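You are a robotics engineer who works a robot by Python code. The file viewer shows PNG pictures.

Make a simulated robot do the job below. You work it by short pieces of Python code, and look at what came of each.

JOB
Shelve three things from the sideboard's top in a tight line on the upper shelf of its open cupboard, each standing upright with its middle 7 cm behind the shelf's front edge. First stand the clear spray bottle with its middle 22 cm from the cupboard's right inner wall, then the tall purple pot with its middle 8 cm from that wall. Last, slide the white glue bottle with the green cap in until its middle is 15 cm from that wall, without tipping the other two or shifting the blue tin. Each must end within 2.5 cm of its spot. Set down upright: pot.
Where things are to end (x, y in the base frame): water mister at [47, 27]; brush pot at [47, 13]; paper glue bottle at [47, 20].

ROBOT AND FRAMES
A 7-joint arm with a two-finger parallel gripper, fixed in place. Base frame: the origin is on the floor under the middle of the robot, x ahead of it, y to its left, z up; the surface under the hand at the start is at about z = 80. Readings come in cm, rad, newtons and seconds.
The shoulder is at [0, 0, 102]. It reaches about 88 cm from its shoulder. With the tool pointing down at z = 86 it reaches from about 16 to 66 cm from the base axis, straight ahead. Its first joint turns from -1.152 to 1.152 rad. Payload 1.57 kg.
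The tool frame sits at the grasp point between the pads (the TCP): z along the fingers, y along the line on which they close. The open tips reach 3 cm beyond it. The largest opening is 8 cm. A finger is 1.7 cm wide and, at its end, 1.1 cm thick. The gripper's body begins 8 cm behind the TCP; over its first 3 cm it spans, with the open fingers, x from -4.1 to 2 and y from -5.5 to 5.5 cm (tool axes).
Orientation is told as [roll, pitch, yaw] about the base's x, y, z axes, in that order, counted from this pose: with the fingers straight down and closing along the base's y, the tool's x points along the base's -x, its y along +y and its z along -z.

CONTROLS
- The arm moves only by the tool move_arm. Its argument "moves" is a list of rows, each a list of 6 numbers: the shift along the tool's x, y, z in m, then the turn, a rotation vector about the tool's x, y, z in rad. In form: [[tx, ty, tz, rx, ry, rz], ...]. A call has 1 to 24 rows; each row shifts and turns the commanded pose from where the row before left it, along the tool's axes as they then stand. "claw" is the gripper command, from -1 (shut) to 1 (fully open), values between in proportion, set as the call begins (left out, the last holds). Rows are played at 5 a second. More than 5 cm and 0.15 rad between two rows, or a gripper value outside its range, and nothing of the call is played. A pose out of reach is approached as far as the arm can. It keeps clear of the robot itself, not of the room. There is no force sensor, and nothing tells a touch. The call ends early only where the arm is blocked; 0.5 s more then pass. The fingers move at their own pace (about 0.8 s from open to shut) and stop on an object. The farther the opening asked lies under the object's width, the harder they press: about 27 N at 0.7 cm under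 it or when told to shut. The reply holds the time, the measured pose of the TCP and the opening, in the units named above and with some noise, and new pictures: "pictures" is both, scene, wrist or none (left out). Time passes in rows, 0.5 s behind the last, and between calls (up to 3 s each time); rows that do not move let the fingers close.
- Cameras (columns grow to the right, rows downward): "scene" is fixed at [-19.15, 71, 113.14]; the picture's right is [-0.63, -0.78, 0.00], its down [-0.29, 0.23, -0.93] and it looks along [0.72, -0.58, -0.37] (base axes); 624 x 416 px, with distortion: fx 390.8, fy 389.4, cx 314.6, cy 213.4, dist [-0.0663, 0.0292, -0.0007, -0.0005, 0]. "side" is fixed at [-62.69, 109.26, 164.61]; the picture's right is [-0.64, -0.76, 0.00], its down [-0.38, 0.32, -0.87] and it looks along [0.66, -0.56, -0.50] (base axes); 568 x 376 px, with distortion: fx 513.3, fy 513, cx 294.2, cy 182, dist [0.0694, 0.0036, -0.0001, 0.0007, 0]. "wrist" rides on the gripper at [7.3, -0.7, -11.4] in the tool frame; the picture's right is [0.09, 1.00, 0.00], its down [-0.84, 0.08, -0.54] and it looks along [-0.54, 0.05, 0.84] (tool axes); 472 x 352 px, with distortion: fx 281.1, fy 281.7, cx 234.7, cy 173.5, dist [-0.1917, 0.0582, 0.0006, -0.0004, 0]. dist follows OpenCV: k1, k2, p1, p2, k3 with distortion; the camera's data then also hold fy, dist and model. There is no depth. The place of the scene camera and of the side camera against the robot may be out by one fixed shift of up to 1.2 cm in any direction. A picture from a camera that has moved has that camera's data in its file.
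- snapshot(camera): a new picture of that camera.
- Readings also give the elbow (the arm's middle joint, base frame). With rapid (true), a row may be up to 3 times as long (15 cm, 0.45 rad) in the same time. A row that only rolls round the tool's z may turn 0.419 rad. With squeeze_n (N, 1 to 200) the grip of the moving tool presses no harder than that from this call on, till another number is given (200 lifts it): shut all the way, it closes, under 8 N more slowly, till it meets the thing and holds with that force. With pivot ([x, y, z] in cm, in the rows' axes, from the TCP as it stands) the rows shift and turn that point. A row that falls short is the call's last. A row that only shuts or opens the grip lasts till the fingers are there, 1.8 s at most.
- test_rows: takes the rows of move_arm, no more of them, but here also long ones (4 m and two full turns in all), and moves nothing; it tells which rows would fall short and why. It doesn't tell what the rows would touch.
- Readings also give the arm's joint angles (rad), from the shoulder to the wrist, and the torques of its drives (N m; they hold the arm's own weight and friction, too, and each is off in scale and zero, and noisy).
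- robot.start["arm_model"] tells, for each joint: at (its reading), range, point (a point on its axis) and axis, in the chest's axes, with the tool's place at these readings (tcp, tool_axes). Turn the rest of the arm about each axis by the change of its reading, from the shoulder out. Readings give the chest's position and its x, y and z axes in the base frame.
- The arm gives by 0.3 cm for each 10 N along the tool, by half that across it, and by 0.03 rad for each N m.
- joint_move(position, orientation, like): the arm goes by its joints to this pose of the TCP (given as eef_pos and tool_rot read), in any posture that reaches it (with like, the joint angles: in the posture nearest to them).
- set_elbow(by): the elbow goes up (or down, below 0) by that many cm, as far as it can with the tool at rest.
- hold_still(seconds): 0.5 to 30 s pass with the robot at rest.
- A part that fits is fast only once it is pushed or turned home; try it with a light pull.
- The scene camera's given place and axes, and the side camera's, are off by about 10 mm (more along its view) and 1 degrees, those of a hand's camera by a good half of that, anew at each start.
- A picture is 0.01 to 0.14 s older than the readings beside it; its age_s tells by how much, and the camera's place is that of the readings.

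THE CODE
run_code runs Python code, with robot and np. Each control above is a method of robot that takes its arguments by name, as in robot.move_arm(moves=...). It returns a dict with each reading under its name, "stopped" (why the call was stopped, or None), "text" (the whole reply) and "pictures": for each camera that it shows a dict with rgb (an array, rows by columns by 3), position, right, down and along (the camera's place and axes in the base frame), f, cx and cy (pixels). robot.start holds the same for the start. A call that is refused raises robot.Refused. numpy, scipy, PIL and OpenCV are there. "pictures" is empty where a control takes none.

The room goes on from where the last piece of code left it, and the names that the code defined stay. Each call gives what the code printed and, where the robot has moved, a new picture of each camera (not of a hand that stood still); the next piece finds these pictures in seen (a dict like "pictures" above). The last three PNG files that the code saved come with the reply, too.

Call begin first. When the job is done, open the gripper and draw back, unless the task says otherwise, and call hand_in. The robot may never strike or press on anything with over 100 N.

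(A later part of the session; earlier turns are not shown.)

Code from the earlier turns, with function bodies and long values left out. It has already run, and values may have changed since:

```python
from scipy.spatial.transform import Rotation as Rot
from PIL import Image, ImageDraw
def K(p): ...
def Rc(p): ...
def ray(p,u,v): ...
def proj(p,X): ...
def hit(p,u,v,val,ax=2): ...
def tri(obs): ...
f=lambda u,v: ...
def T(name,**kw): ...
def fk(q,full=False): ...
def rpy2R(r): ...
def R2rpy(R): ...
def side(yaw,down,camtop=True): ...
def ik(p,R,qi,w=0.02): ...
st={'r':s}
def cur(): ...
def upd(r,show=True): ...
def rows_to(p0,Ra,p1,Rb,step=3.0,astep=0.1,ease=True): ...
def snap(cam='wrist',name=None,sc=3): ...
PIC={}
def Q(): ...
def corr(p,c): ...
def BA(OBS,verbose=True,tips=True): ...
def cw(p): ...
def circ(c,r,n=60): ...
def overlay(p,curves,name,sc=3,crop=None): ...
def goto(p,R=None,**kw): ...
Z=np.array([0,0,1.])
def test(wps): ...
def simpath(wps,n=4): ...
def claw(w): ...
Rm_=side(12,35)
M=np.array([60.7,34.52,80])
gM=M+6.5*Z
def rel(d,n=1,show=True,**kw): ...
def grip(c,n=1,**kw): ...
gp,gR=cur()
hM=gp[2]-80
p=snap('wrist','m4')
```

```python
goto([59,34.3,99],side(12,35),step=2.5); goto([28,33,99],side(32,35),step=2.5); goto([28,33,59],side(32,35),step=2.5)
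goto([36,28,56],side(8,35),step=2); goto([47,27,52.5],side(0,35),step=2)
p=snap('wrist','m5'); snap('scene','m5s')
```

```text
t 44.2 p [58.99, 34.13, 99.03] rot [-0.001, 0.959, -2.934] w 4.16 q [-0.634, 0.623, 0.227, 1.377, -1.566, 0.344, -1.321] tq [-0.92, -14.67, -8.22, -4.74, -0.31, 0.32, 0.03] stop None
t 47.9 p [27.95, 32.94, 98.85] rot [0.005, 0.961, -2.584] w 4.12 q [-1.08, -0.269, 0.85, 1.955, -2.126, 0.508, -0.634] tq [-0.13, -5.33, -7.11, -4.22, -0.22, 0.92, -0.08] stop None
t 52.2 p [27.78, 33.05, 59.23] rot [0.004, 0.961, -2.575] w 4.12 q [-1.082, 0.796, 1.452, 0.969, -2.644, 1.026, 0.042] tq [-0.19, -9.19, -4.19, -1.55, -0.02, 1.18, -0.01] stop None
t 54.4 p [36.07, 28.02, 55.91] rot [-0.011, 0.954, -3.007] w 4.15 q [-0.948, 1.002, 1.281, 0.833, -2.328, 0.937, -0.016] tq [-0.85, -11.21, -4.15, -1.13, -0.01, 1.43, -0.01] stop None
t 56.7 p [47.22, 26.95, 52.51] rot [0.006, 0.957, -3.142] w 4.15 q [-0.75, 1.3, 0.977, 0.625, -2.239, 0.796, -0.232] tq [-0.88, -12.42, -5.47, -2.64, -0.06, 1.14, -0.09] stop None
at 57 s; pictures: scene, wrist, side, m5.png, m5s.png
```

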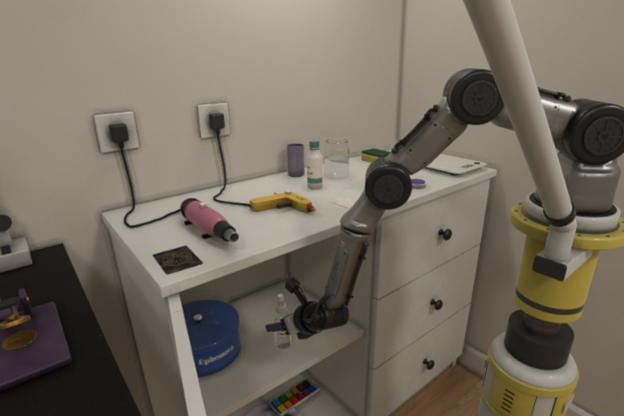

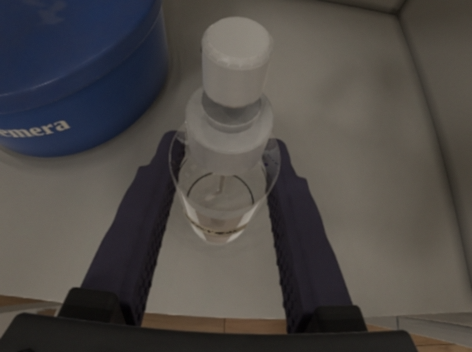

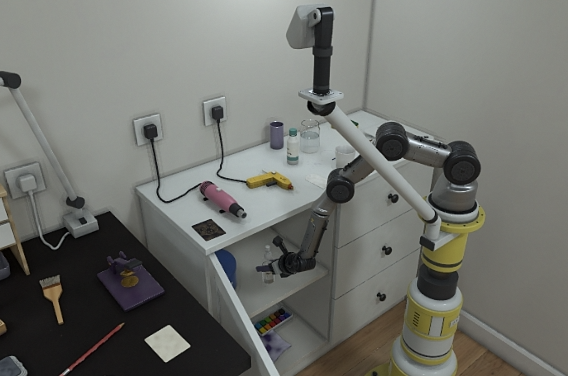

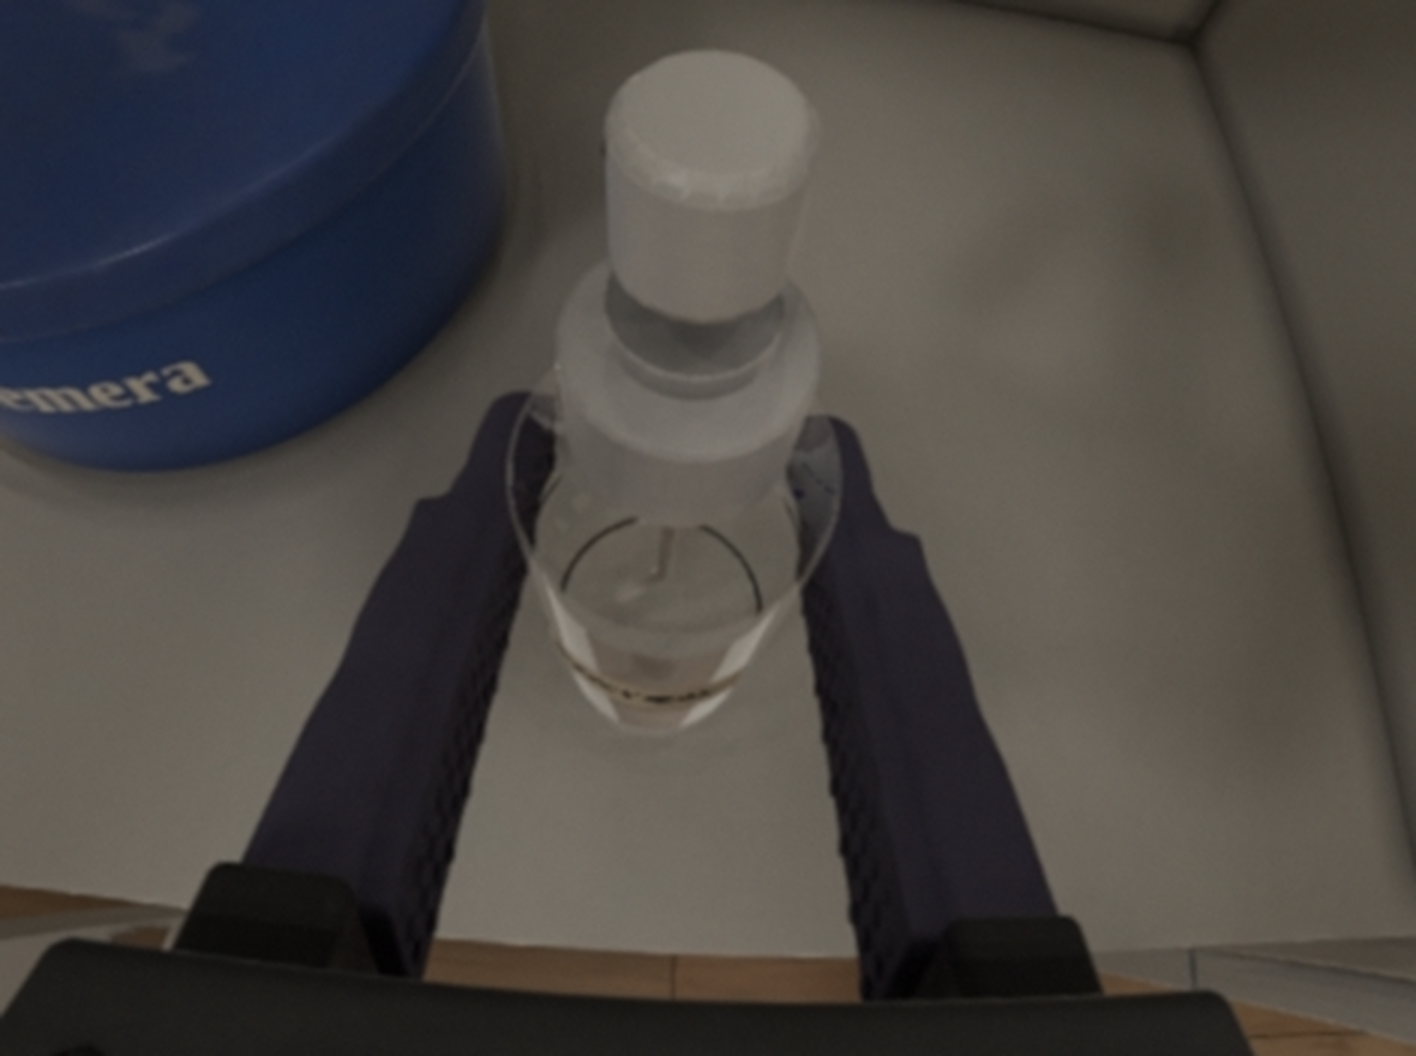

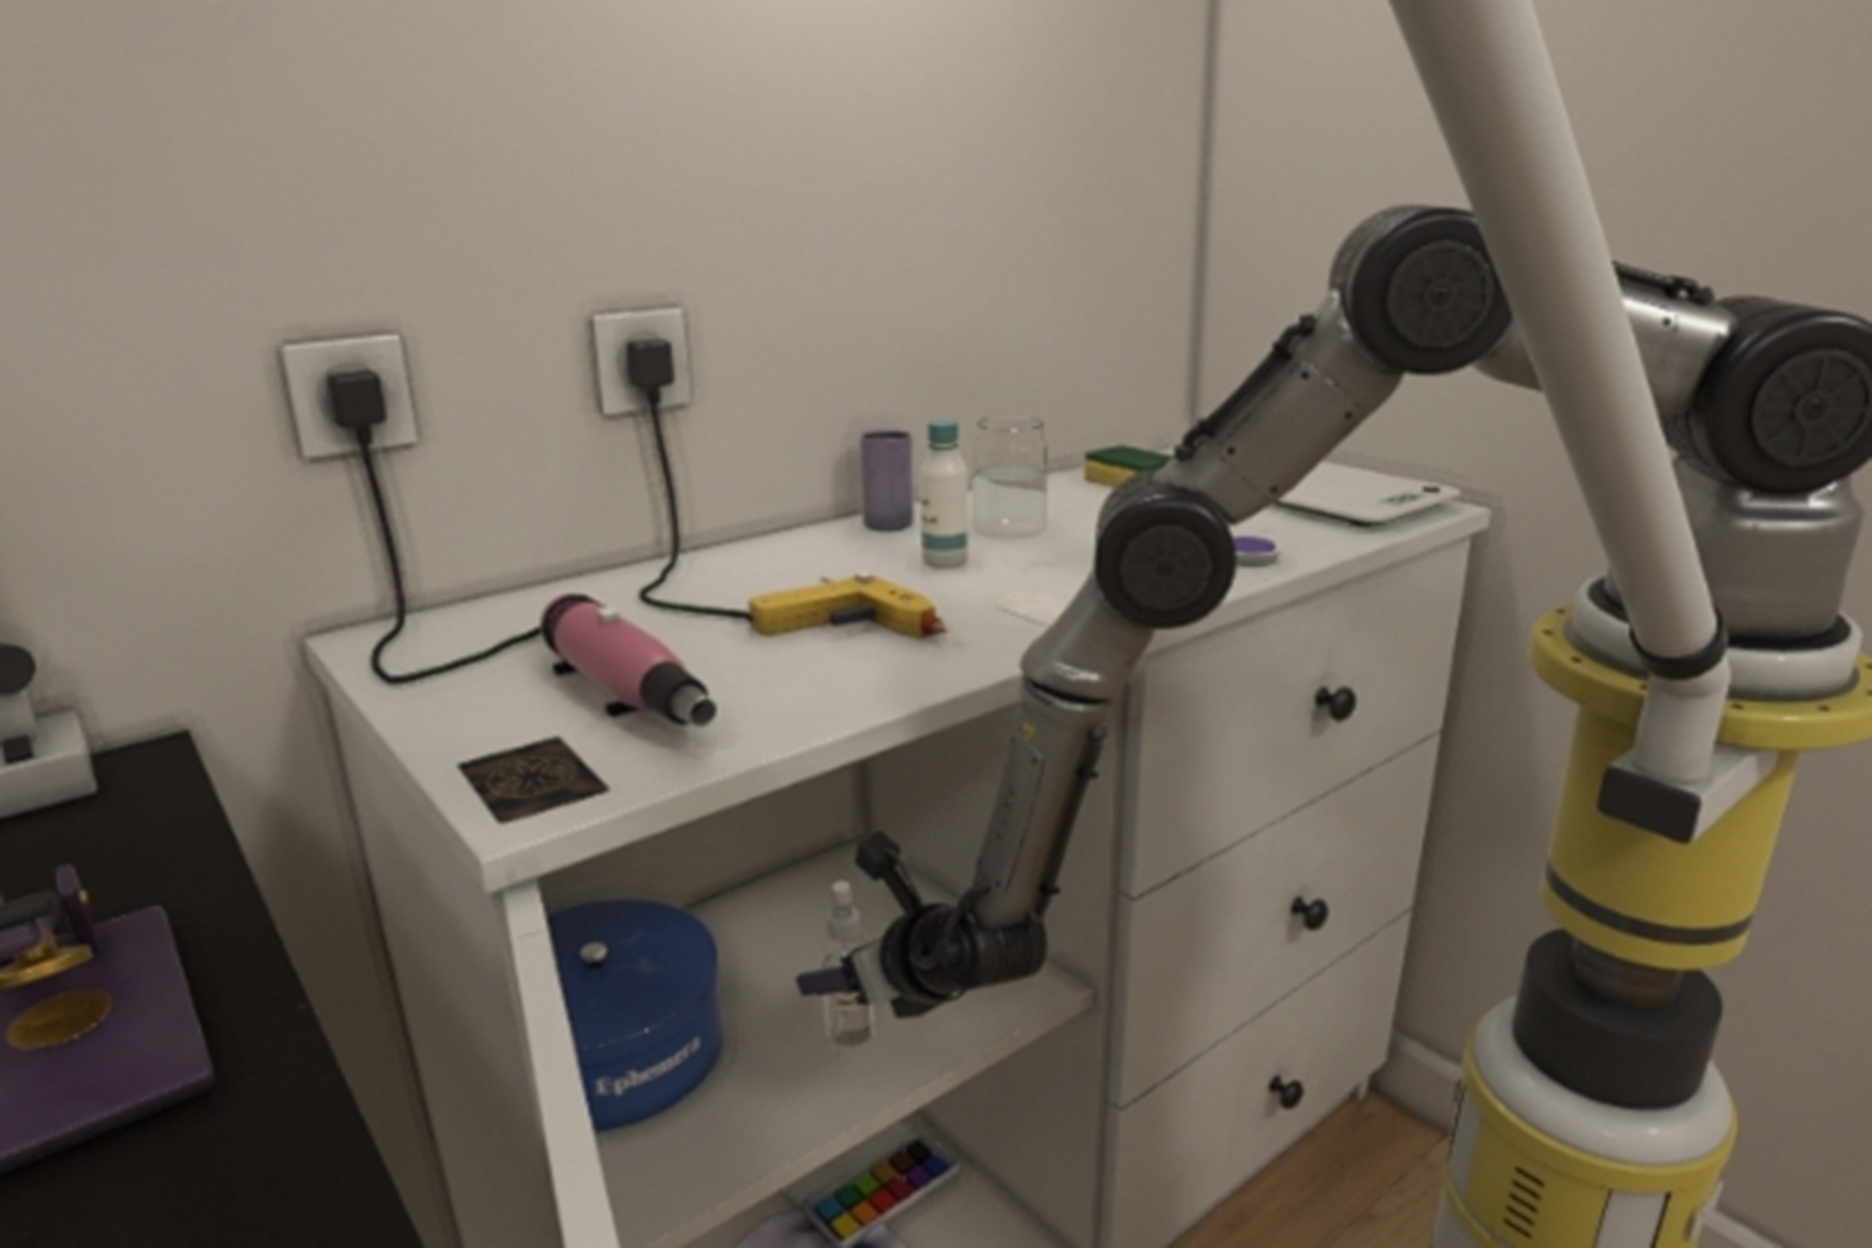

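```python
def avg(n=6):
    ps=[];Rs=[];tq=[]
    for i in range(n):
        r=robot.snapshot(camera='side') if False else robot.move_arm(moves=[[0.]*6])
        ps.append(r['eef_pos']);Rs.append(rpy2R(r['tool_rot']));tq.append(r['joint torques'])
    r=dict(r); r['eef_pos']=list(np.mean(ps,0)); r['tool_rot']=list(R2rpy(Rot.from_matrix(Rs).mean().as_matrix())); r['joint torques']=list(np.mean(tq,0)); st['r']=r
    print('avg',np.mean(ps,0),'sd',np.std(ps,0),'tq',np.mean(tq,0)); return cur()
def ypr(R):
    z=R[:,2]; return np.degrees([np.arctan2(z[1],z[0]),-np.arcsin(z[2]),np.arcsin(R[2,1])])
print(ypr(gR)); print(ypr(avg()[1]))
goto([47,27.3,51.2],side(0,35),step=0.7); print(ypr(avg(4)[1]))
def descend(n,dz=0.15,thr=1.0):
    T=[]
    for i in range(n):
        r=rel([0,0,-dz],show=False); t=np.array(r['joint torques']); T.append(t)
        print(i,r['eef_pos'],fk(Q())[0],t,r['gripper_width'])
        if len(T)>=3 and t[1]-np.median([a[1] for a in T[:-1]])>thr: print('touch'); break
descend(12)
```

```text
[12.26 34.76 -0.36]
avg [47.19 26.97 52.5 ] sd [0. 0. 0.] tq [ -0.71 -12.96  -5.26  -2.5   -0.12   1.26  -0.02]
[-0.44 35.17  0.2 ]
t 59.9 p [46.82, 27.44, 51.29] rot [0.006, 0.957, -3.142] w 4.15 q [-0.763, 1.356, 0.946, 0.593, -2.224, 0.794, -0.241] tq [-0.42, -13.08, -4.9, -1.98, -0.19, 1.13, -0.04] stop None
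avg [46.89 27.33 51.25] sd [0.01 0.01 0.01] tq [ -0.53 -12.91  -5.29  -2.39  -0.09   1.26  -0.05]
[-0.18 34.62  0.05]
0 [46.77, 27.29, 51.12] [46.84 27.37 51.11] [ -0.61 -12.65  -5.16  -2.58  -0.16   1.37   0.01] 4.15
1 [46.86, 27.32, 50.76] [46.89 27.44 50.89] [ -0.36 -12.72  -5.13  -2.93  -0.19   1.37   0.06] 4.15
2 [46.97, 27.47, 50.78] [46.91 27.46 50.8 ] [ -0.4  -13.1   -4.84  -2.37  -0.13   1.15  -0.01] 4.15
3 [47.08, 27.38, 50.6] [46.87 27.41 50.57] [ -0.58 -12.78  -5.26  -2.9   -0.17   1.32   0.06] 4.15
4 [46.92, 27.37, 50.46] [46.96 27.25 50.49] [ -1.15 -13.62  -4.77  -2.47  -0.04   1.37  -0.03] 4.15
5 [46.79, 27.35, 50.3] [46.83 27.36 50.29] [ -0.6  -12.51  -4.78  -2.84  -0.17   1.26   0.  ] 4.15
6 [46.88, 27.32, 50.21] [46.88 27.39 50.21] [ -0.56 -12.82  -5.22  -3.11  -0.2    1.39   0.07] 4.15
7 [46.84, 27.28, 49.95] [46.88 27.39 50.02] [ -0.6  -12.7   -5.06  -2.8   -0.14   1.28  -0.02] 4.15
8 [46.91, 27.34, 50.01] [46.95 27.47 50.01] [ -0.86 -12.53  -4.96  -2.79  -0.08   1.17  -0.02] 4.15
9 [46.94, 27.38, 49.99] [46.91 27.45 49.88] [ -0.36 -11.65  -3.48  -1.98  -0.07   0.73  -0.03] 4.15
touch
at 67 s; pictures: scene, wrist, side
```

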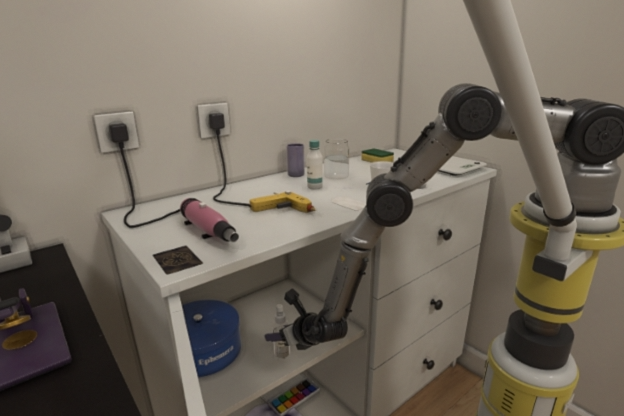

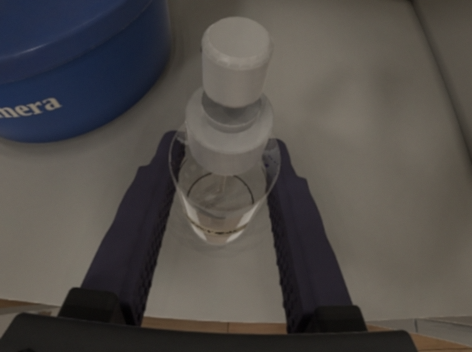

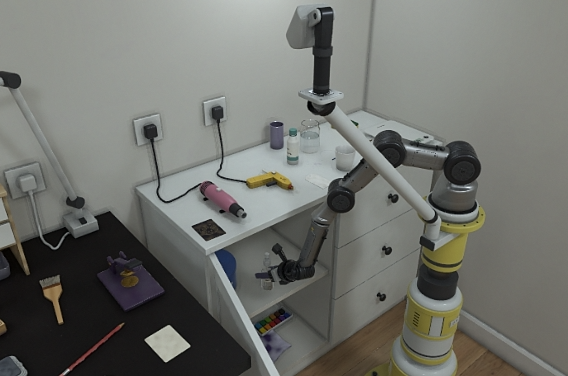

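```python
avg(3)
grip(claw(4.7),3); grip(claw(6.4),3)
p=snap('wrist','m6')
ZS=43.4; Ms=np.array([46.95,27.38,ZS])
overlay(cw(p),[circ(Ms,2.1),circ(Ms+8.5*Z,2.1),circ(Ms+14.3*Z,0.7)],'m6')
```

```text
avg [46.93 27.36 49.99] sd [0.01 0.01 0.  ] tq [ -0.56 -10.67  -3.33  -1.21   0.04   0.36  -0.11]
t 68.7 p [46.93, 27.46, 49.77] rot [-0.004, 0.967, 3.138] w 4.73 q [-0.763, 1.429, 0.908, 0.55, -2.22, 0.796, -0.244] tq [-0.65, -12.77, -4.84, -2.3, -0.1, 0.96, 0.03] stop None
t 69.7 p [46.93, 27.46, 49.77] rot [-0.004, 0.967, 3.138] w 6.45 q [-0.763, 1.429, 0.908, 0.55, -2.22, 0.796, -0.244] tq [-0.63, -12.4, -4.89, -2.44, -0.08, 0.99, -0.01] stop None
at 70 s; pictures: scene, wrist, side, m6.png
```

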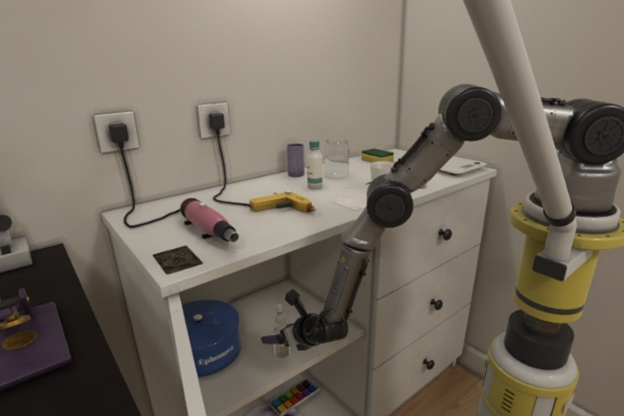

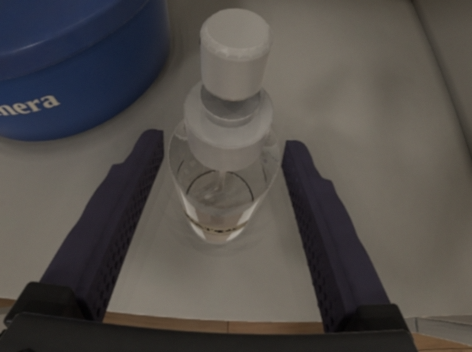

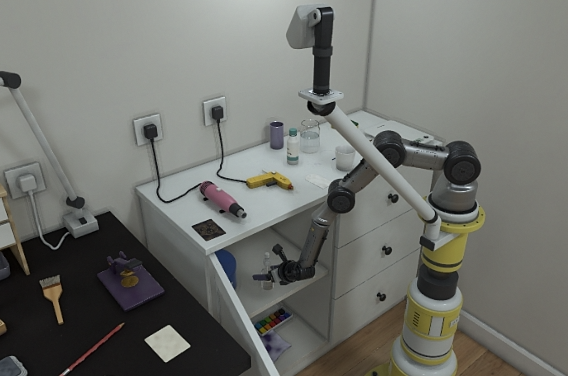

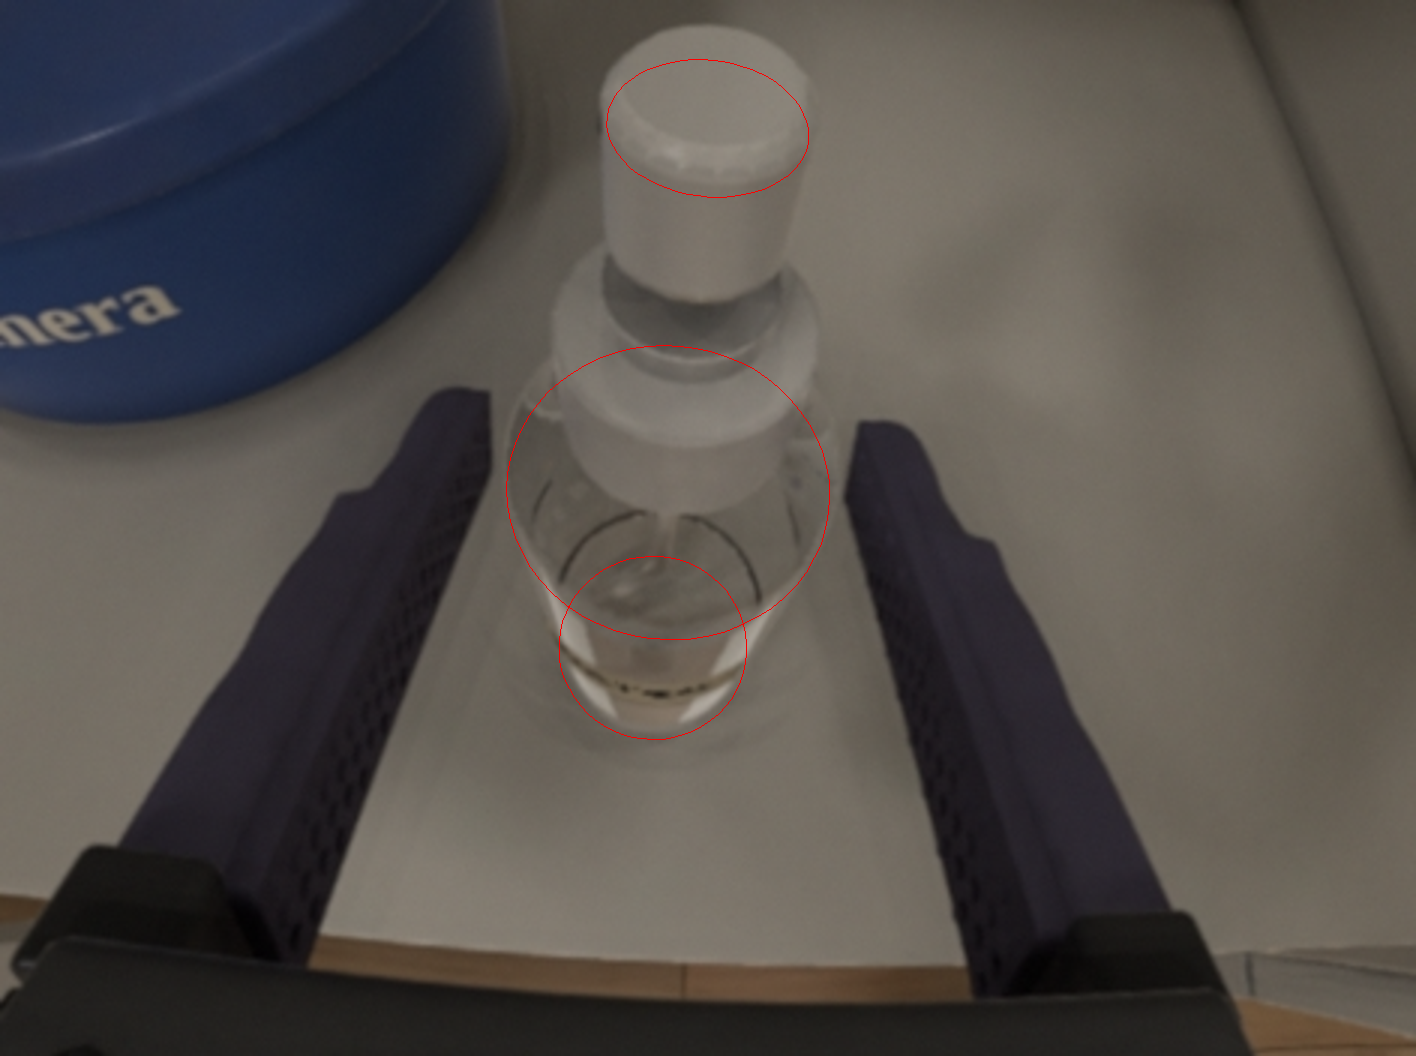

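```python
p0,_=cur()
goto([39,27.45,53.5],side(0,35),step=1.5); p=snap('wrist','m7')
overlay(cw(p),[circ(Ms,2.1),circ(Ms+8.5*Z,2.1),circ(Ms+14.3*Z,0.7)],'m7')
goto([35,28.5,57],side(10,35)); goto([28,33,62],side(32,35)); goto([28,33,98],side(32,35),claw=claw(6.8))
p=snap('scene'); PIC['gs']=p
Image.fromarray(p['rgb']).crop((260,30,480,200)).resize((1320,1020),Image.BICUBIC).save('grip.png')
print('jar',tri([(cw(PIC['a1']),*f(494,517)),(cw(PIC['b1']),*f(1279,484))]))
for k,uv in [('b1',(700,288)),('b1',(900,316)),('b1',(1300,367)),('a1',(500,621)),('a1',(850,648)),('m1',(1100,222))]: print(hit(cw(PIC[k]),*f(*uv),80))
print('socket',tri([(cw(PIC['a2']),*f(520,766)),(cw(PIC['b1']),*f(722,100))]),tri([(cw(PIC['a2']),*f(697,778)),(cw(PIC['b1']),*f(530,87))]))
```

```text
t 72.0 p [38.97, 27.37, 53.52] rot [0.008, 0.962, -3.137] w 6.45 q [-0.922, 1.169, 1.129, 0.749, -2.159, 0.908, -0.099] tq [-1.2, -11.02, -4.25, -1.31, 0.05, 1.06, -0.06] stop None
t 73.5 p [34.9, 28.29, 56.9] rot [-0.004, 0.956, -2.963] w 6.45 q [-0.969, 0.958, 1.299, 0.885, -2.354, 0.956, 0.002] tq [-1.27, -9.93, -3.83, -0.79, 0.09, 1.12, 0.02] stop None
t 75.3 p [28.24, 32.93, 62.07] rot [-0.002, 0.962, -2.589] w 6.45 q [-1.07, 0.695, 1.442, 1.073, -2.648, 1.021, 0.04] tq [-0.76, -9.27, -3.99, -1.1, 0.08, 1.05, -0.02] stop None
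t 78.9 p [27.93, 33.01, 97.81] rot [-0.001, 0.958, -2.582] w 6.84 q [-1.075, -0.253, 0.871, 1.946, -2.185, 0.515, -0.576] tq [-1.1, -5.11, -6.37, -3.49, -0.08, 0.96, -0.09] stop None
jar (array([62.94, -4.97, 90.4 ]), [0.01, 0.01])
[77.8  20.65 80.  ]
[77.26  8.89 80.  ]
[ 77.64 -19.16  80.  ]
[77.49 -7.36 80.  ]
[77.82 14.94 80.  ]
[77.68 18.9  80.  ]
socket (array([76.63, 20.82, 94.42]), [0.03, 0.03]) (array([77.04, 29.05, 94.02]), [0.03, 0.03])
at 79 s; pictures: scene, wrist, side, m7.png, grip.png
```

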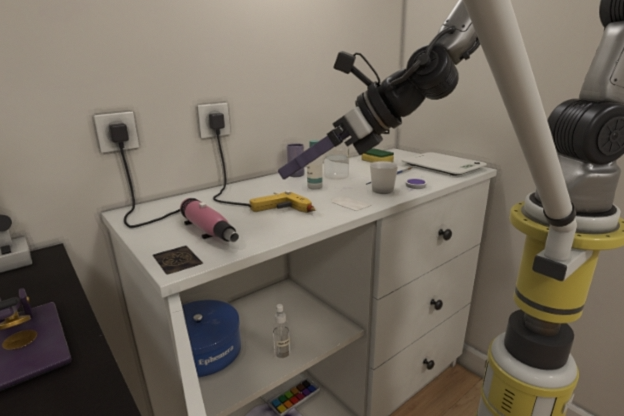

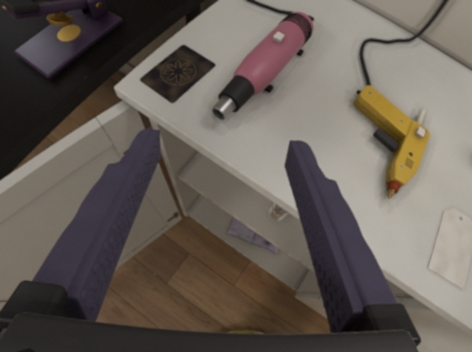

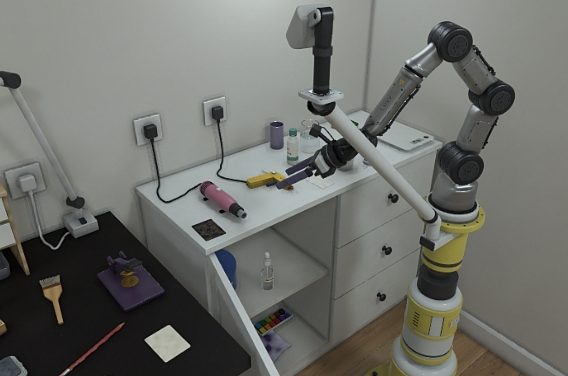

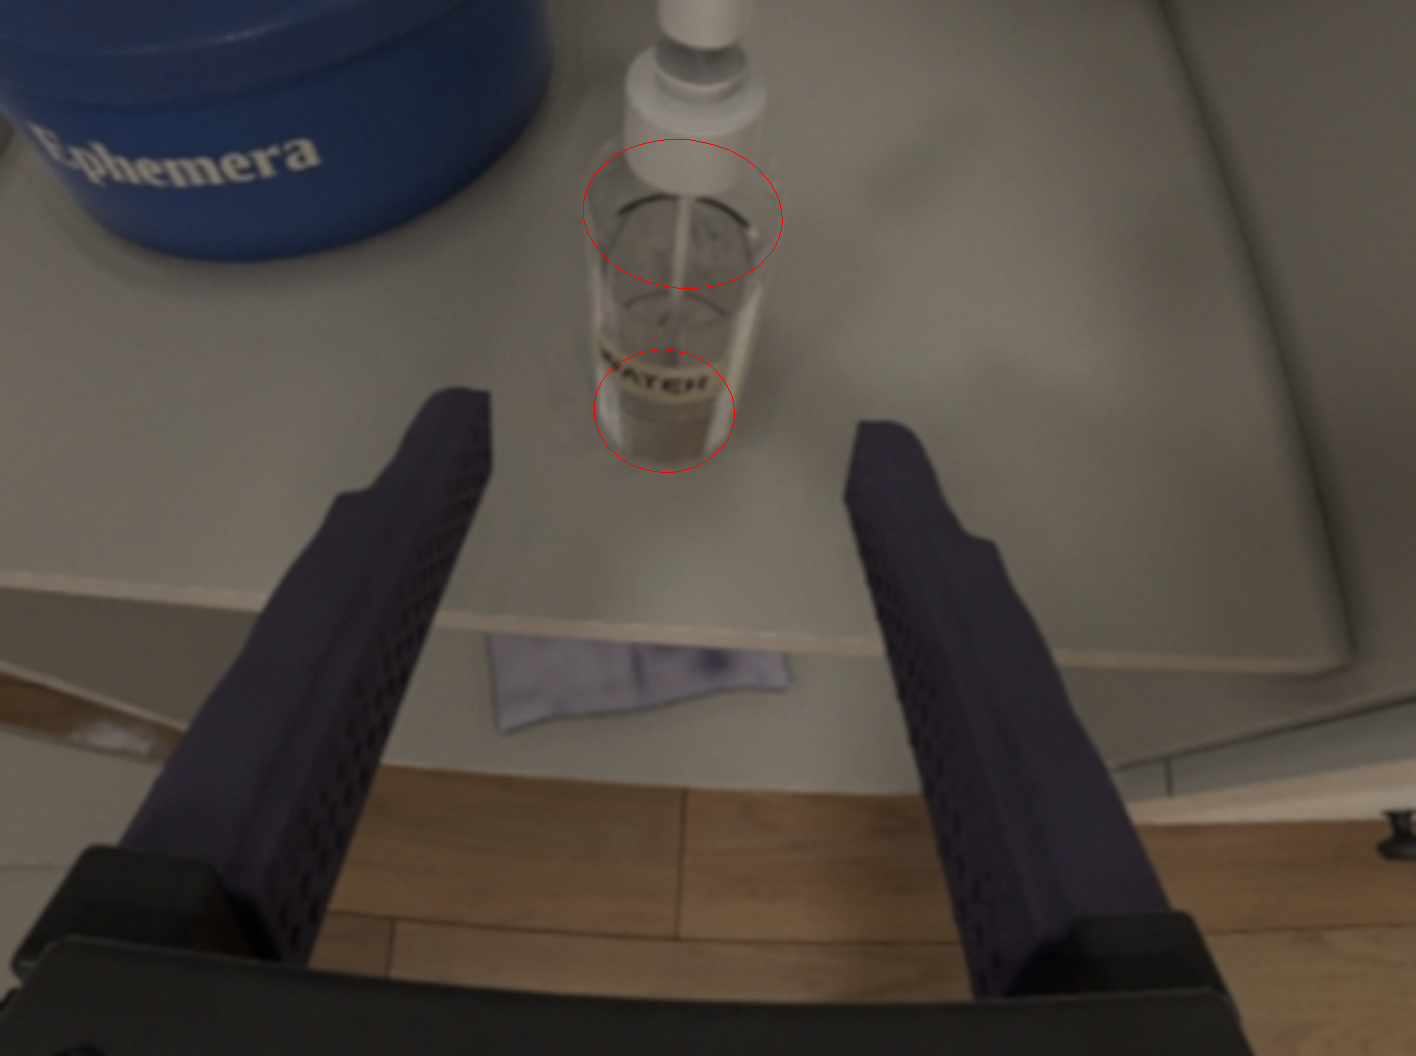

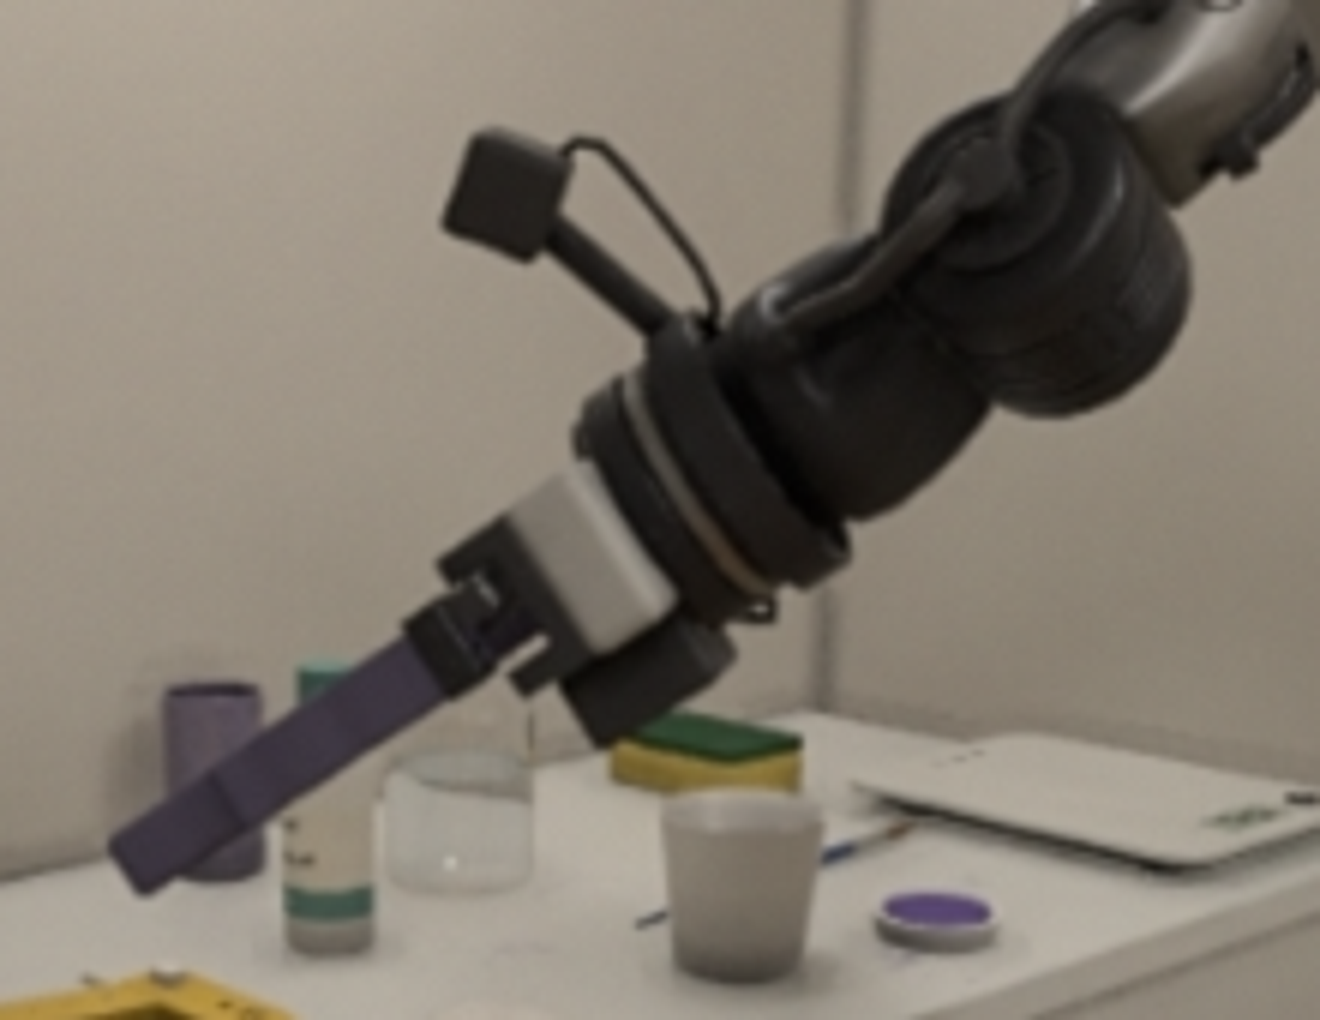

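```python
def box(x,y,z,d=0.5):
    g=[np.linspace(a,b,max(2,int((b-a)/d)+1)) for a,b in (x,y,z)]
    return np.stack(np.meshgrid(*g),-1).reshape(-1,3)
def cylz(r,z0,z1):
    a=np.linspace(0,2*np.pi,40);return np.array([[r*np.cos(t),r*np.sin(t),z] for t in a for z in np.linspace(z0,z1,10)])
def hand(w):
    parts={}
    parts['fing']=np.vstack([box((-.85,.85),(w/2,w/2+1.1),(0,3))*[1,sg,1] for sg in(1,-1)]+[box((-.85,.85),(w/2,w/2+1.5),(-8,0))*[1,sg,1] for sg in(1,-1)])
    parts['body']=np.vstack([box((-2,2),(-5.5,5.5),(-10.5,-8)),box((-2,2),(-3.8,3.8),(-13,-10)),box((-4.1,-2),(-3.5,3.5),(-13.5,-9)),cylz(4.4,-17.5,-13),cylz(4,-20,-17.5),cylz(5.3,-26,-19)])
    parts['cam']=box((6,10.5),(-3,1.6),(-14.5,-10))
    return parts
def dcyl(X,c,r,z0,z1):
    dr=np.linalg.norm(X[:,:2]-np.array(c[:2]),axis=1)-r; dz=np.maximum(z0-X[:,2],X[:,2]-z1)
    return np.where((dr<0)&(dz<0),np.maximum(dr,dz),np.hypot(np.maximum(dr,0),np.maximum(dz,0))).min()
G=np.array([59.15,6.35,80]);P=np.array([72.3,2.87,80]);J=np.array([62.95,-5,80])
def clear(p,R,w):
    X=np.vstack(list(hand(w).values()))@R.T+p
    return np.array([77.7-X[:,0].max(),min(dcyl(X,G,2.15,80,89.5),dcyl(X,G,1.35,80,92.4)),dcyl(X,J,3.7,80,90.5)])
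for dn in (35,40,45,50):
    for yaw in (-25,-30,-35,-40,-45,-50):
        R=side(yaw,dn); p=P+6.2*Z-1.0*R[:,2]
        q,e=ik(p,R,[-0.2,1.0,0.1,0.9,-1,0.7,-1.7])
        print(dn,yaw,clear(p,R,6.6),q,round(e,2))
```

```text
35 -25 [ 1.61 -1.25  2.46] [-0.19  0.81  0.55  0.91 -1.54  0.5  -1.22] 0.0
35 -30 [ 1.36 -1.29  2.99] [-0.22  0.89  0.43  0.94 -1.46  0.59 -1.22] 0.0
35 -35 [ 1.13 -0.31  3.31] [-0.24  0.96  0.34  0.93 -1.37  0.68 -1.25] 0.0
35 -40 [0.94 0.2  3.54] [-0.25  1.03  0.26  0.9  -1.29  0.77 -1.27] 0.0
35 -45 [0.79 0.44 3.68] [-0.27  1.1   0.19  0.84 -1.21  0.87 -1.31] 0.0
35 -50 [0.66 1.05 3.73] [-0.28  1.19  0.13  0.76 -1.14  0.97 -1.34] 0.0
40 -25 [ 1.66 -0.66  2.48] [-0.18  0.88  0.37  1.   -1.32  0.48 -1.42] 0.0
40 -30 [ 1.4  -0.81  2.99] [-0.2   0.94  0.3   0.98 -1.25  0.57 -1.42] 0.0
40 -35 [ 1.17 -0.15  3.31] [-0.22  0.99  0.24  0.95 -1.19  0.66 -1.43] 0.0
40 -40 [0.98 0.73 3.54] [-0.24  1.05  0.19  0.9  -1.13  0.75 -1.43] 0.0
40 -45 [0.82 0.79 3.68] [-0.25  1.12  0.14  0.83 -1.07  0.85 -1.44] 0.0
40 -50 [0.69 1.2  3.73] [-0.26  1.2   0.08  0.74 -1.01  0.96 -1.46] 0.0
45 -25 [1.71 0.09 2.54] [-0.17  0.95  0.21  1.04 -1.06  0.48 -1.68] 0.0
45 -30 [1.45 0.04 2.99] [-0.19  0.99  0.19  0.99 -1.02  0.57 -1.65] 0.0
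45 -35 [1.23 0.1  3.31] [-0.2   1.03  0.16  0.94 -0.99  0.66 -1.62] 0.0
45 -40 [1.03 0.95 3.54] [-0.22  1.08  0.13  0.88 -0.95  0.76 -1.6 ] 0.0
45 -45 [0.86 1.34 3.68] [-0.23  1.14  0.09  0.8  -0.91  0.86 -1.59] 0.0
45 -50 [0.73 1.56 3.72] [-0.24  1.22  0.04  0.71 -0.88  0.97 -1.58] 0.0
50 -25 [1.79 1.14 2.6 ] [-0.15  1.01  0.12  1.01 -0.79  0.53 -1.95] 0.0
50 -30 [1.52 0.96 2.99] [-0.17  1.04  0.11  0.96 -0.8   0.61 -1.88] 0.0
50 -35 [1.29 0.97 3.31] [-0.19  1.07  0.1   0.9  -0.79  0.7  -1.82] 0.0
50 -40 [1.09 1.41 3.54] [-0.2   1.12  0.07  0.84 -0.78  0.8  -1.77] 0.0
50 -45 [0.92 2.14 3.68] [-0.21  1.18  0.04  0.75 -0.76  0.9  -1.73] 0.0
50 -50 [0.78 2.28 3.72] [-0.22  1.25  0.    0.65 -0.74  1.01 -1.71] 0.0
at 79 s; pictures: none, as the robot has not moved
```

```python
for dn in (52,55,58,62):
    for yaw in (-10,-20,-30,-38):
        R=side(yaw,dn); p=P+6.2*Z-0.7*R[:,2]
        q,e=ik(p,R,[-0.2,1.0,0.1,0.9,-1,0.7,-1.7])
        print(dn,yaw,clear(p,R,6.6),q,round(e,2))
def armclear(q):
    p,R,pts,ax=fk(q,True)
    seg=np.vstack([np.linspace(pts[3],pts[4],10),np.linspace(pts[4],pts[5],20)])
    dx=np.maximum(36-seg[:,0],0); dz=np.maximum(np.maximum(77.5-seg[:,2],seg[:,2]-80),0)
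    return np.hypot(dx,dz).min()
print('mister set-down had',armclear(np.array([-0.763, 1.429, 0.908, 0.55, -2.22, 0.796, -0.244])))
for dn in (35,40,45,50,55):
    for z in (49.7,52):
        q,e=ik(np.array([47,12.5,z]),side(-3,dn),[-0.45,1.2,1.1,0.7,-2.6,0.8,-0.1])
        print(dn,z,q,round(e,2),'axis-to-edge',round(armclear(q),1))
```

```text
52 -10 [2.58 1.71 1.35] [-0.09  0.99  0.09  1.09 -0.47  0.36 -2.48] 0.0
52 -20 [1.94 1.71 1.97] [-0.13  1.01  0.1   1.02 -0.65  0.49 -2.16] 0.0
52 -30 [1.39 1.37 2.99] [-0.16  1.06  0.09  0.93 -0.71  0.64 -1.97] 0.0
52 -38 [1.05 1.5  3.46] [-0.19  1.13  0.06  0.83 -0.71  0.78 -1.86] 0.0
55 -10 [2.45 2.35 1.72] [-0.09  1.01  0.09  1.02 -0.35  0.45 -2.61] 0.0
55 -20 [2.   2.34 2.2 ] [-0.12  1.04  0.08  0.97 -0.52  0.55 -2.3 ] 0.0
55 -30 [1.45 2.   2.99] [-0.15  1.09  0.06  0.88 -0.59  0.7  -2.08] 0.0
55 -38 [1.1  2.   3.46] [-0.17  1.15  0.04  0.78 -0.62  0.83 -1.96] 0.0
58 -10 [1.69 2.97 2.07] [-0.08  1.03  0.08  0.95 -0.26  0.54 -2.7 ] 0.0
58 -20 [1.33 2.96 2.45] [-0.11  1.07  0.06  0.91 -0.41  0.63 -2.4 ] 0.0
58 -30 [1.1  2.61 3.01] [-0.14  1.12  0.04  0.82 -0.5   0.76 -2.18] 0.0
58 -38 [1.   2.52 3.46] [-0.16  1.19  0.01  0.73 -0.53  0.89 -2.05] 0.0
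62 -10 [0.7  3.77 2.53] [-0.08  1.08  0.06  0.86 -0.19  0.68 -2.77] 0.0
62 -20 [0.38 3.76 2.7 ] [-0.1   1.12  0.03  0.81 -0.31  0.75 -2.51] 0.0
62 -30 [0.22 3.39 3.05] [-0.13  1.18  0.01  0.73 -0.38  0.87 -2.29] 0.0
62 -38 [0.21 3.22 3.46] [-0.15  1.25 -0.03  0.63 -0.42  0.98 -2.15] 0.0
mister set-down had 9.981998402576
35 49.7 [-0.44  1.29  1.15  0.66 -2.64  0.92 -0.03] 0.0 axis-to-edge 7.8
35 52 [-0.44  1.19  1.19  0.72 -2.64  0.92 -0.02] 0.0 axis-to-edge 7.6
40 49.7 [-0.42  1.24  1.14  0.7  -2.64  0.81 -0.04] 0.0 axis-to-edge 6.7
40 52 [-0.42  1.14  1.18  0.76 -2.65  0.82 -0.04] 0.0 axis-to-edge 6.5
45 49.7 [-0.4   1.2   1.12  0.73 -2.65  0.71 -0.06] 0.0 axis-to-edge 5.6
45 52 [-0.4   1.1   1.16  0.8  -2.65  0.71 -0.05] 0.0 axis-to-edge 5.3
50 49.7 [-0.38  1.17  1.1   0.76 -2.64  0.6  -0.08] 0.0 axis-to-edge 4.3
50 52 [-0.38  1.08  1.13  0.83 -2.64  0.6  -0.08] 0.0 axis-to-edge 4.0
55 49.7 [-0.37  1.15  1.07  0.79 -2.62  0.49 -0.12] 0.0 axis-to-edge 2.9
55 52 [-0.37  1.06  1.09  0.85 -2.62  0.49 -0.12] 0.0 axis-to-edge 2.6
at 79 s; pictures: none, as the robot has not moved
```

```python
Rp=side(-17,55); gP=P+6.2*Z-0.7*Rp[:,2]
wps=[([45,25,103],side(10,42)),([58,12,103],side(-12,50)),(gP-11*Rp[:,2],Rp)]
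simpath(wps+[(gP,Rp)]); test(wps+[(gP,Rp)])
for p_,R_ in wps: goto(p_,R_,claw=claw(6.8))
p=snap('wrist','p1')
overlay(cw(p),[circ(P,2.55),circ(P+8.9*Z,2.55),circ(G+12.35*Z,1.3),circ(J+10.4*Z,3.2),np.array([[77.7,y,80] for y in np.linspace(-15,20,20)])],'p1')
```

```text
[ 45.  25. 103.] q [-0.66  0.16  0.29  1.89 -1.48  0.35 -1.33] e 0.0 elb [ 10.58   8.14 135.74] wr [ 28.82  22.15 117.79]
[ 58.  12. 103.] q [-0.33  0.49  0.02  1.61 -0.74  0.51 -2.04] e 0.0 elb [ 19.34   6.56 132.89] wr [ 44.1   14.95 119.93]
[65.88  4.83 95.78] q [-0.16  0.79 -0.02  1.34 -0.52  0.53 -2.3 ] e 0.0 elb [ 27.68   4.4  126.3 ] wr [ 53.76   8.54 113.89]
[71.92  2.99 86.77] q [-0.11  1.08 -0.03  1.06 -0.49  0.51 -2.37] e 0.0 elb [ 33.58   3.76 117.36] wr [ 59.79   6.69 104.88]
every row is in reach
t 81.5 p [44.88, 25.4, 103.38] rot [0.007, 0.84, -2.962] w 6.84 q [-0.668, 0.168, 0.257, 1.899, -1.459, 0.368, -1.346] tq [-0.54, -8.0, -6.38, -3.92, -0.12, 0.25, -0.07] stop None
!! off by [-0.12  0.4   0.38] 68, 0.168, 0.257, 1.899, -1.459, 0.368, -1.346]
joint torques: [-0.54, -8.0, -6.38, -3.92, -0.12, 0.25, -0.07]
elbow: [10.59, 8.36, 136.07]
joints allow a turn about the tool's z of: [5.236, -1.745]
chest position: [-0.01, 0.07, 101.98]
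chest axes: [[1.0, 0.0, 0.0], [0.0, 1.0, 0.0], [0.0, 0.0, 1.0]]
t 83.9 p [57.98, 11.93, 102.75] rot [-0.008, 0.694, 2.928] w 6.84 q [-0.321, 0.51, -0.002, 1.63, -0.738, 0.492, -2.04] tq [-0.86, -11.29, -6.77, -4.26, -0.22, -0.51, 0.05] stop None
t 85.9 p [65.97, 4.63, 95.78] rot [0.001, 0.616, 2.841] w 6.84 q [-0.155, 0.796, -0.03, 1.346, -0.534, 0.527, -2.288] tq [-0.65, -14.0, -7.37, -4.84, -0.21, -0.76, 0.02] stop None
at 86 s; pictures: scene, wrist, side, p1.png
```

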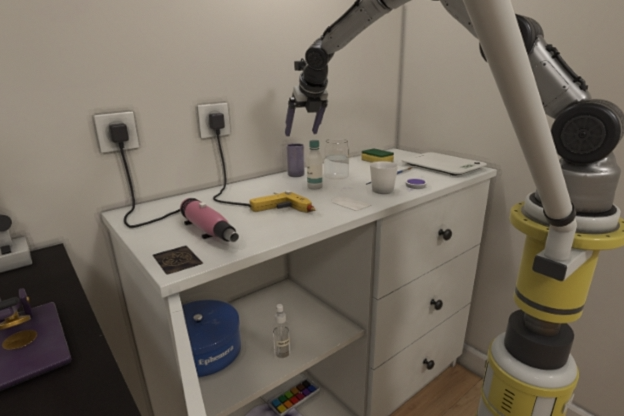

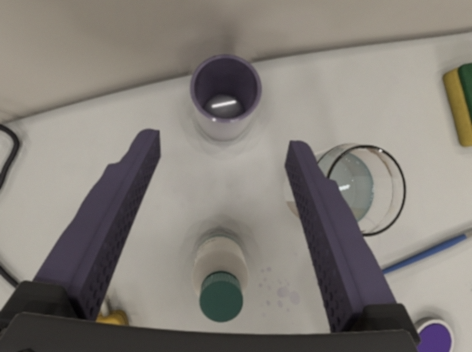

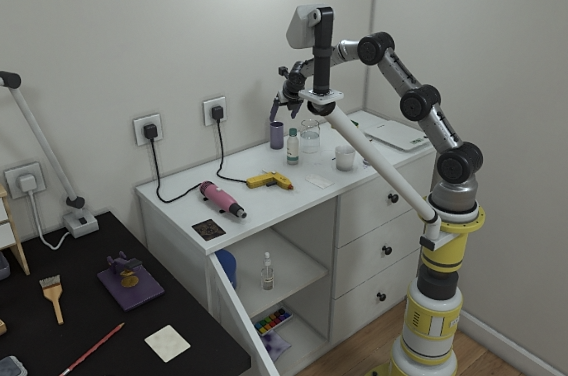

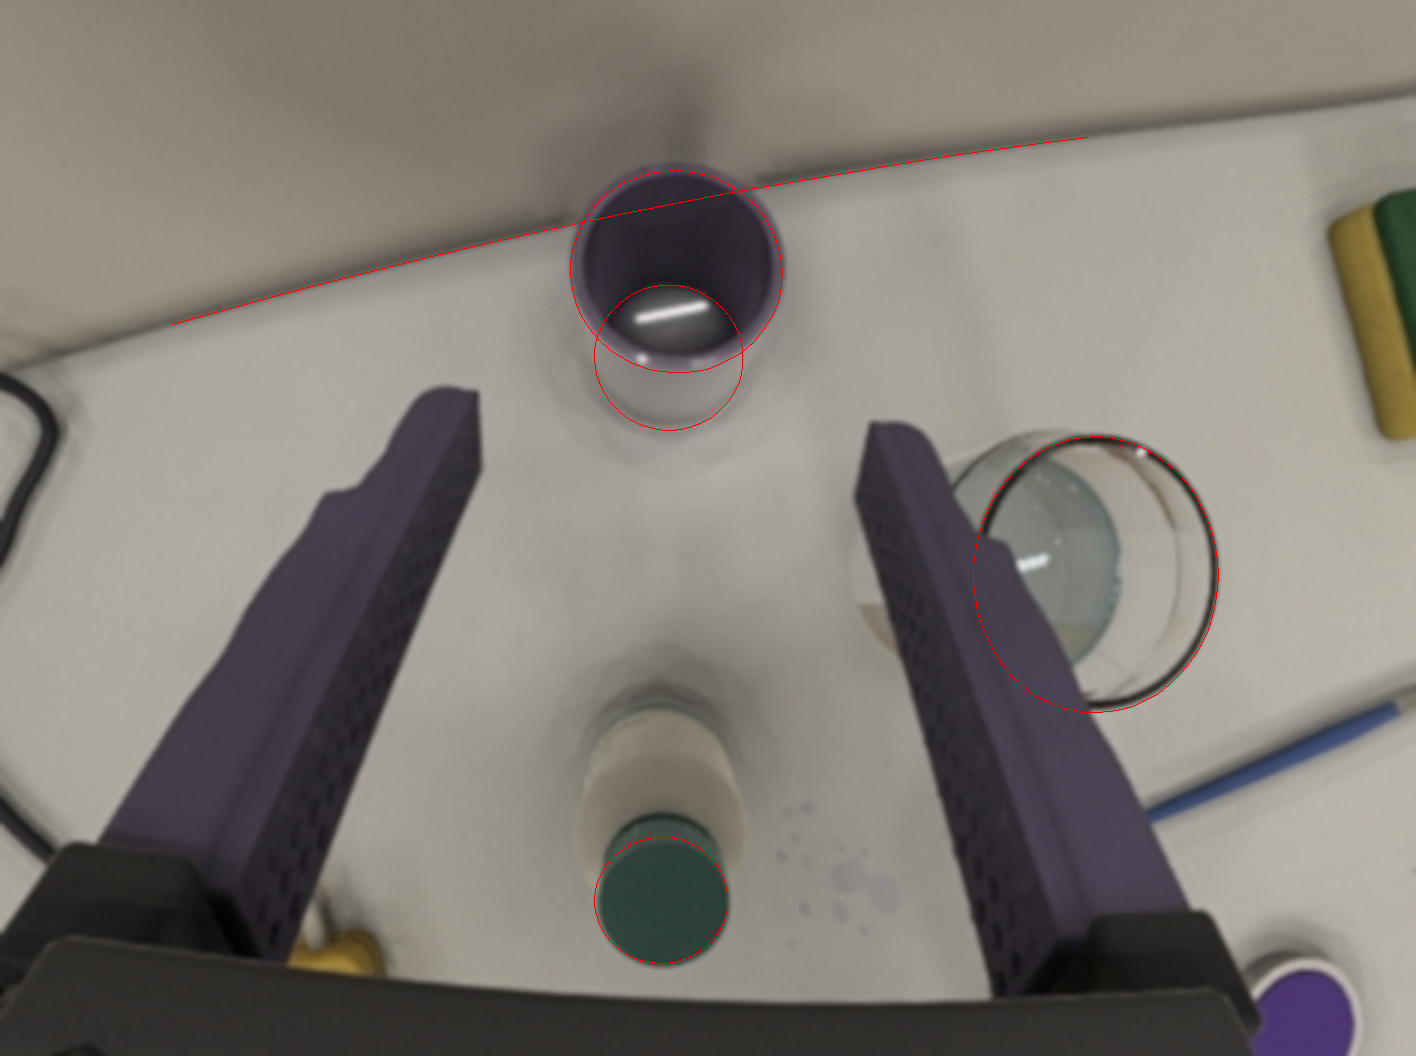

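```python
P=np.array([72.4,2.85,80]); gP=P+6.2*Z-0.7*Rp[:,2]
goto(gP-4*Rp[:,2],Rp,step=1.5); goto(gP,Rp,step=1.0)
p=snap('wrist','p2')
overlay(cw(p),[circ(P,2.55),circ(P+8.9*Z,2.55)],'p2')
print(clear(*cur(),6.8))
```

```text
t 87.9 p [69.85, 3.61, 90.07] rot [-0.002, 0.606, 2.841] w 6.84 q [-0.127, 0.976, -0.03, 1.175, -0.503, 0.513, -2.337] tq [-0.61, -15.36, -7.86, -4.17, -0.22, -0.79, 0.04] stop None
t 89.6 p [71.76, 2.97, 86.84] rot [0.002, 0.615, 2.852] w 6.84 q [-0.112, 1.082, -0.033, 1.068, -0.494, 0.503, -2.365] tq [-0.37, -15.83, -8.31, -4.38, -0.18, -0.74, 0.0] stop None
[2.33 2.26 1.98]
at 90 s; pictures: scene, wrist, side, p2.png
```

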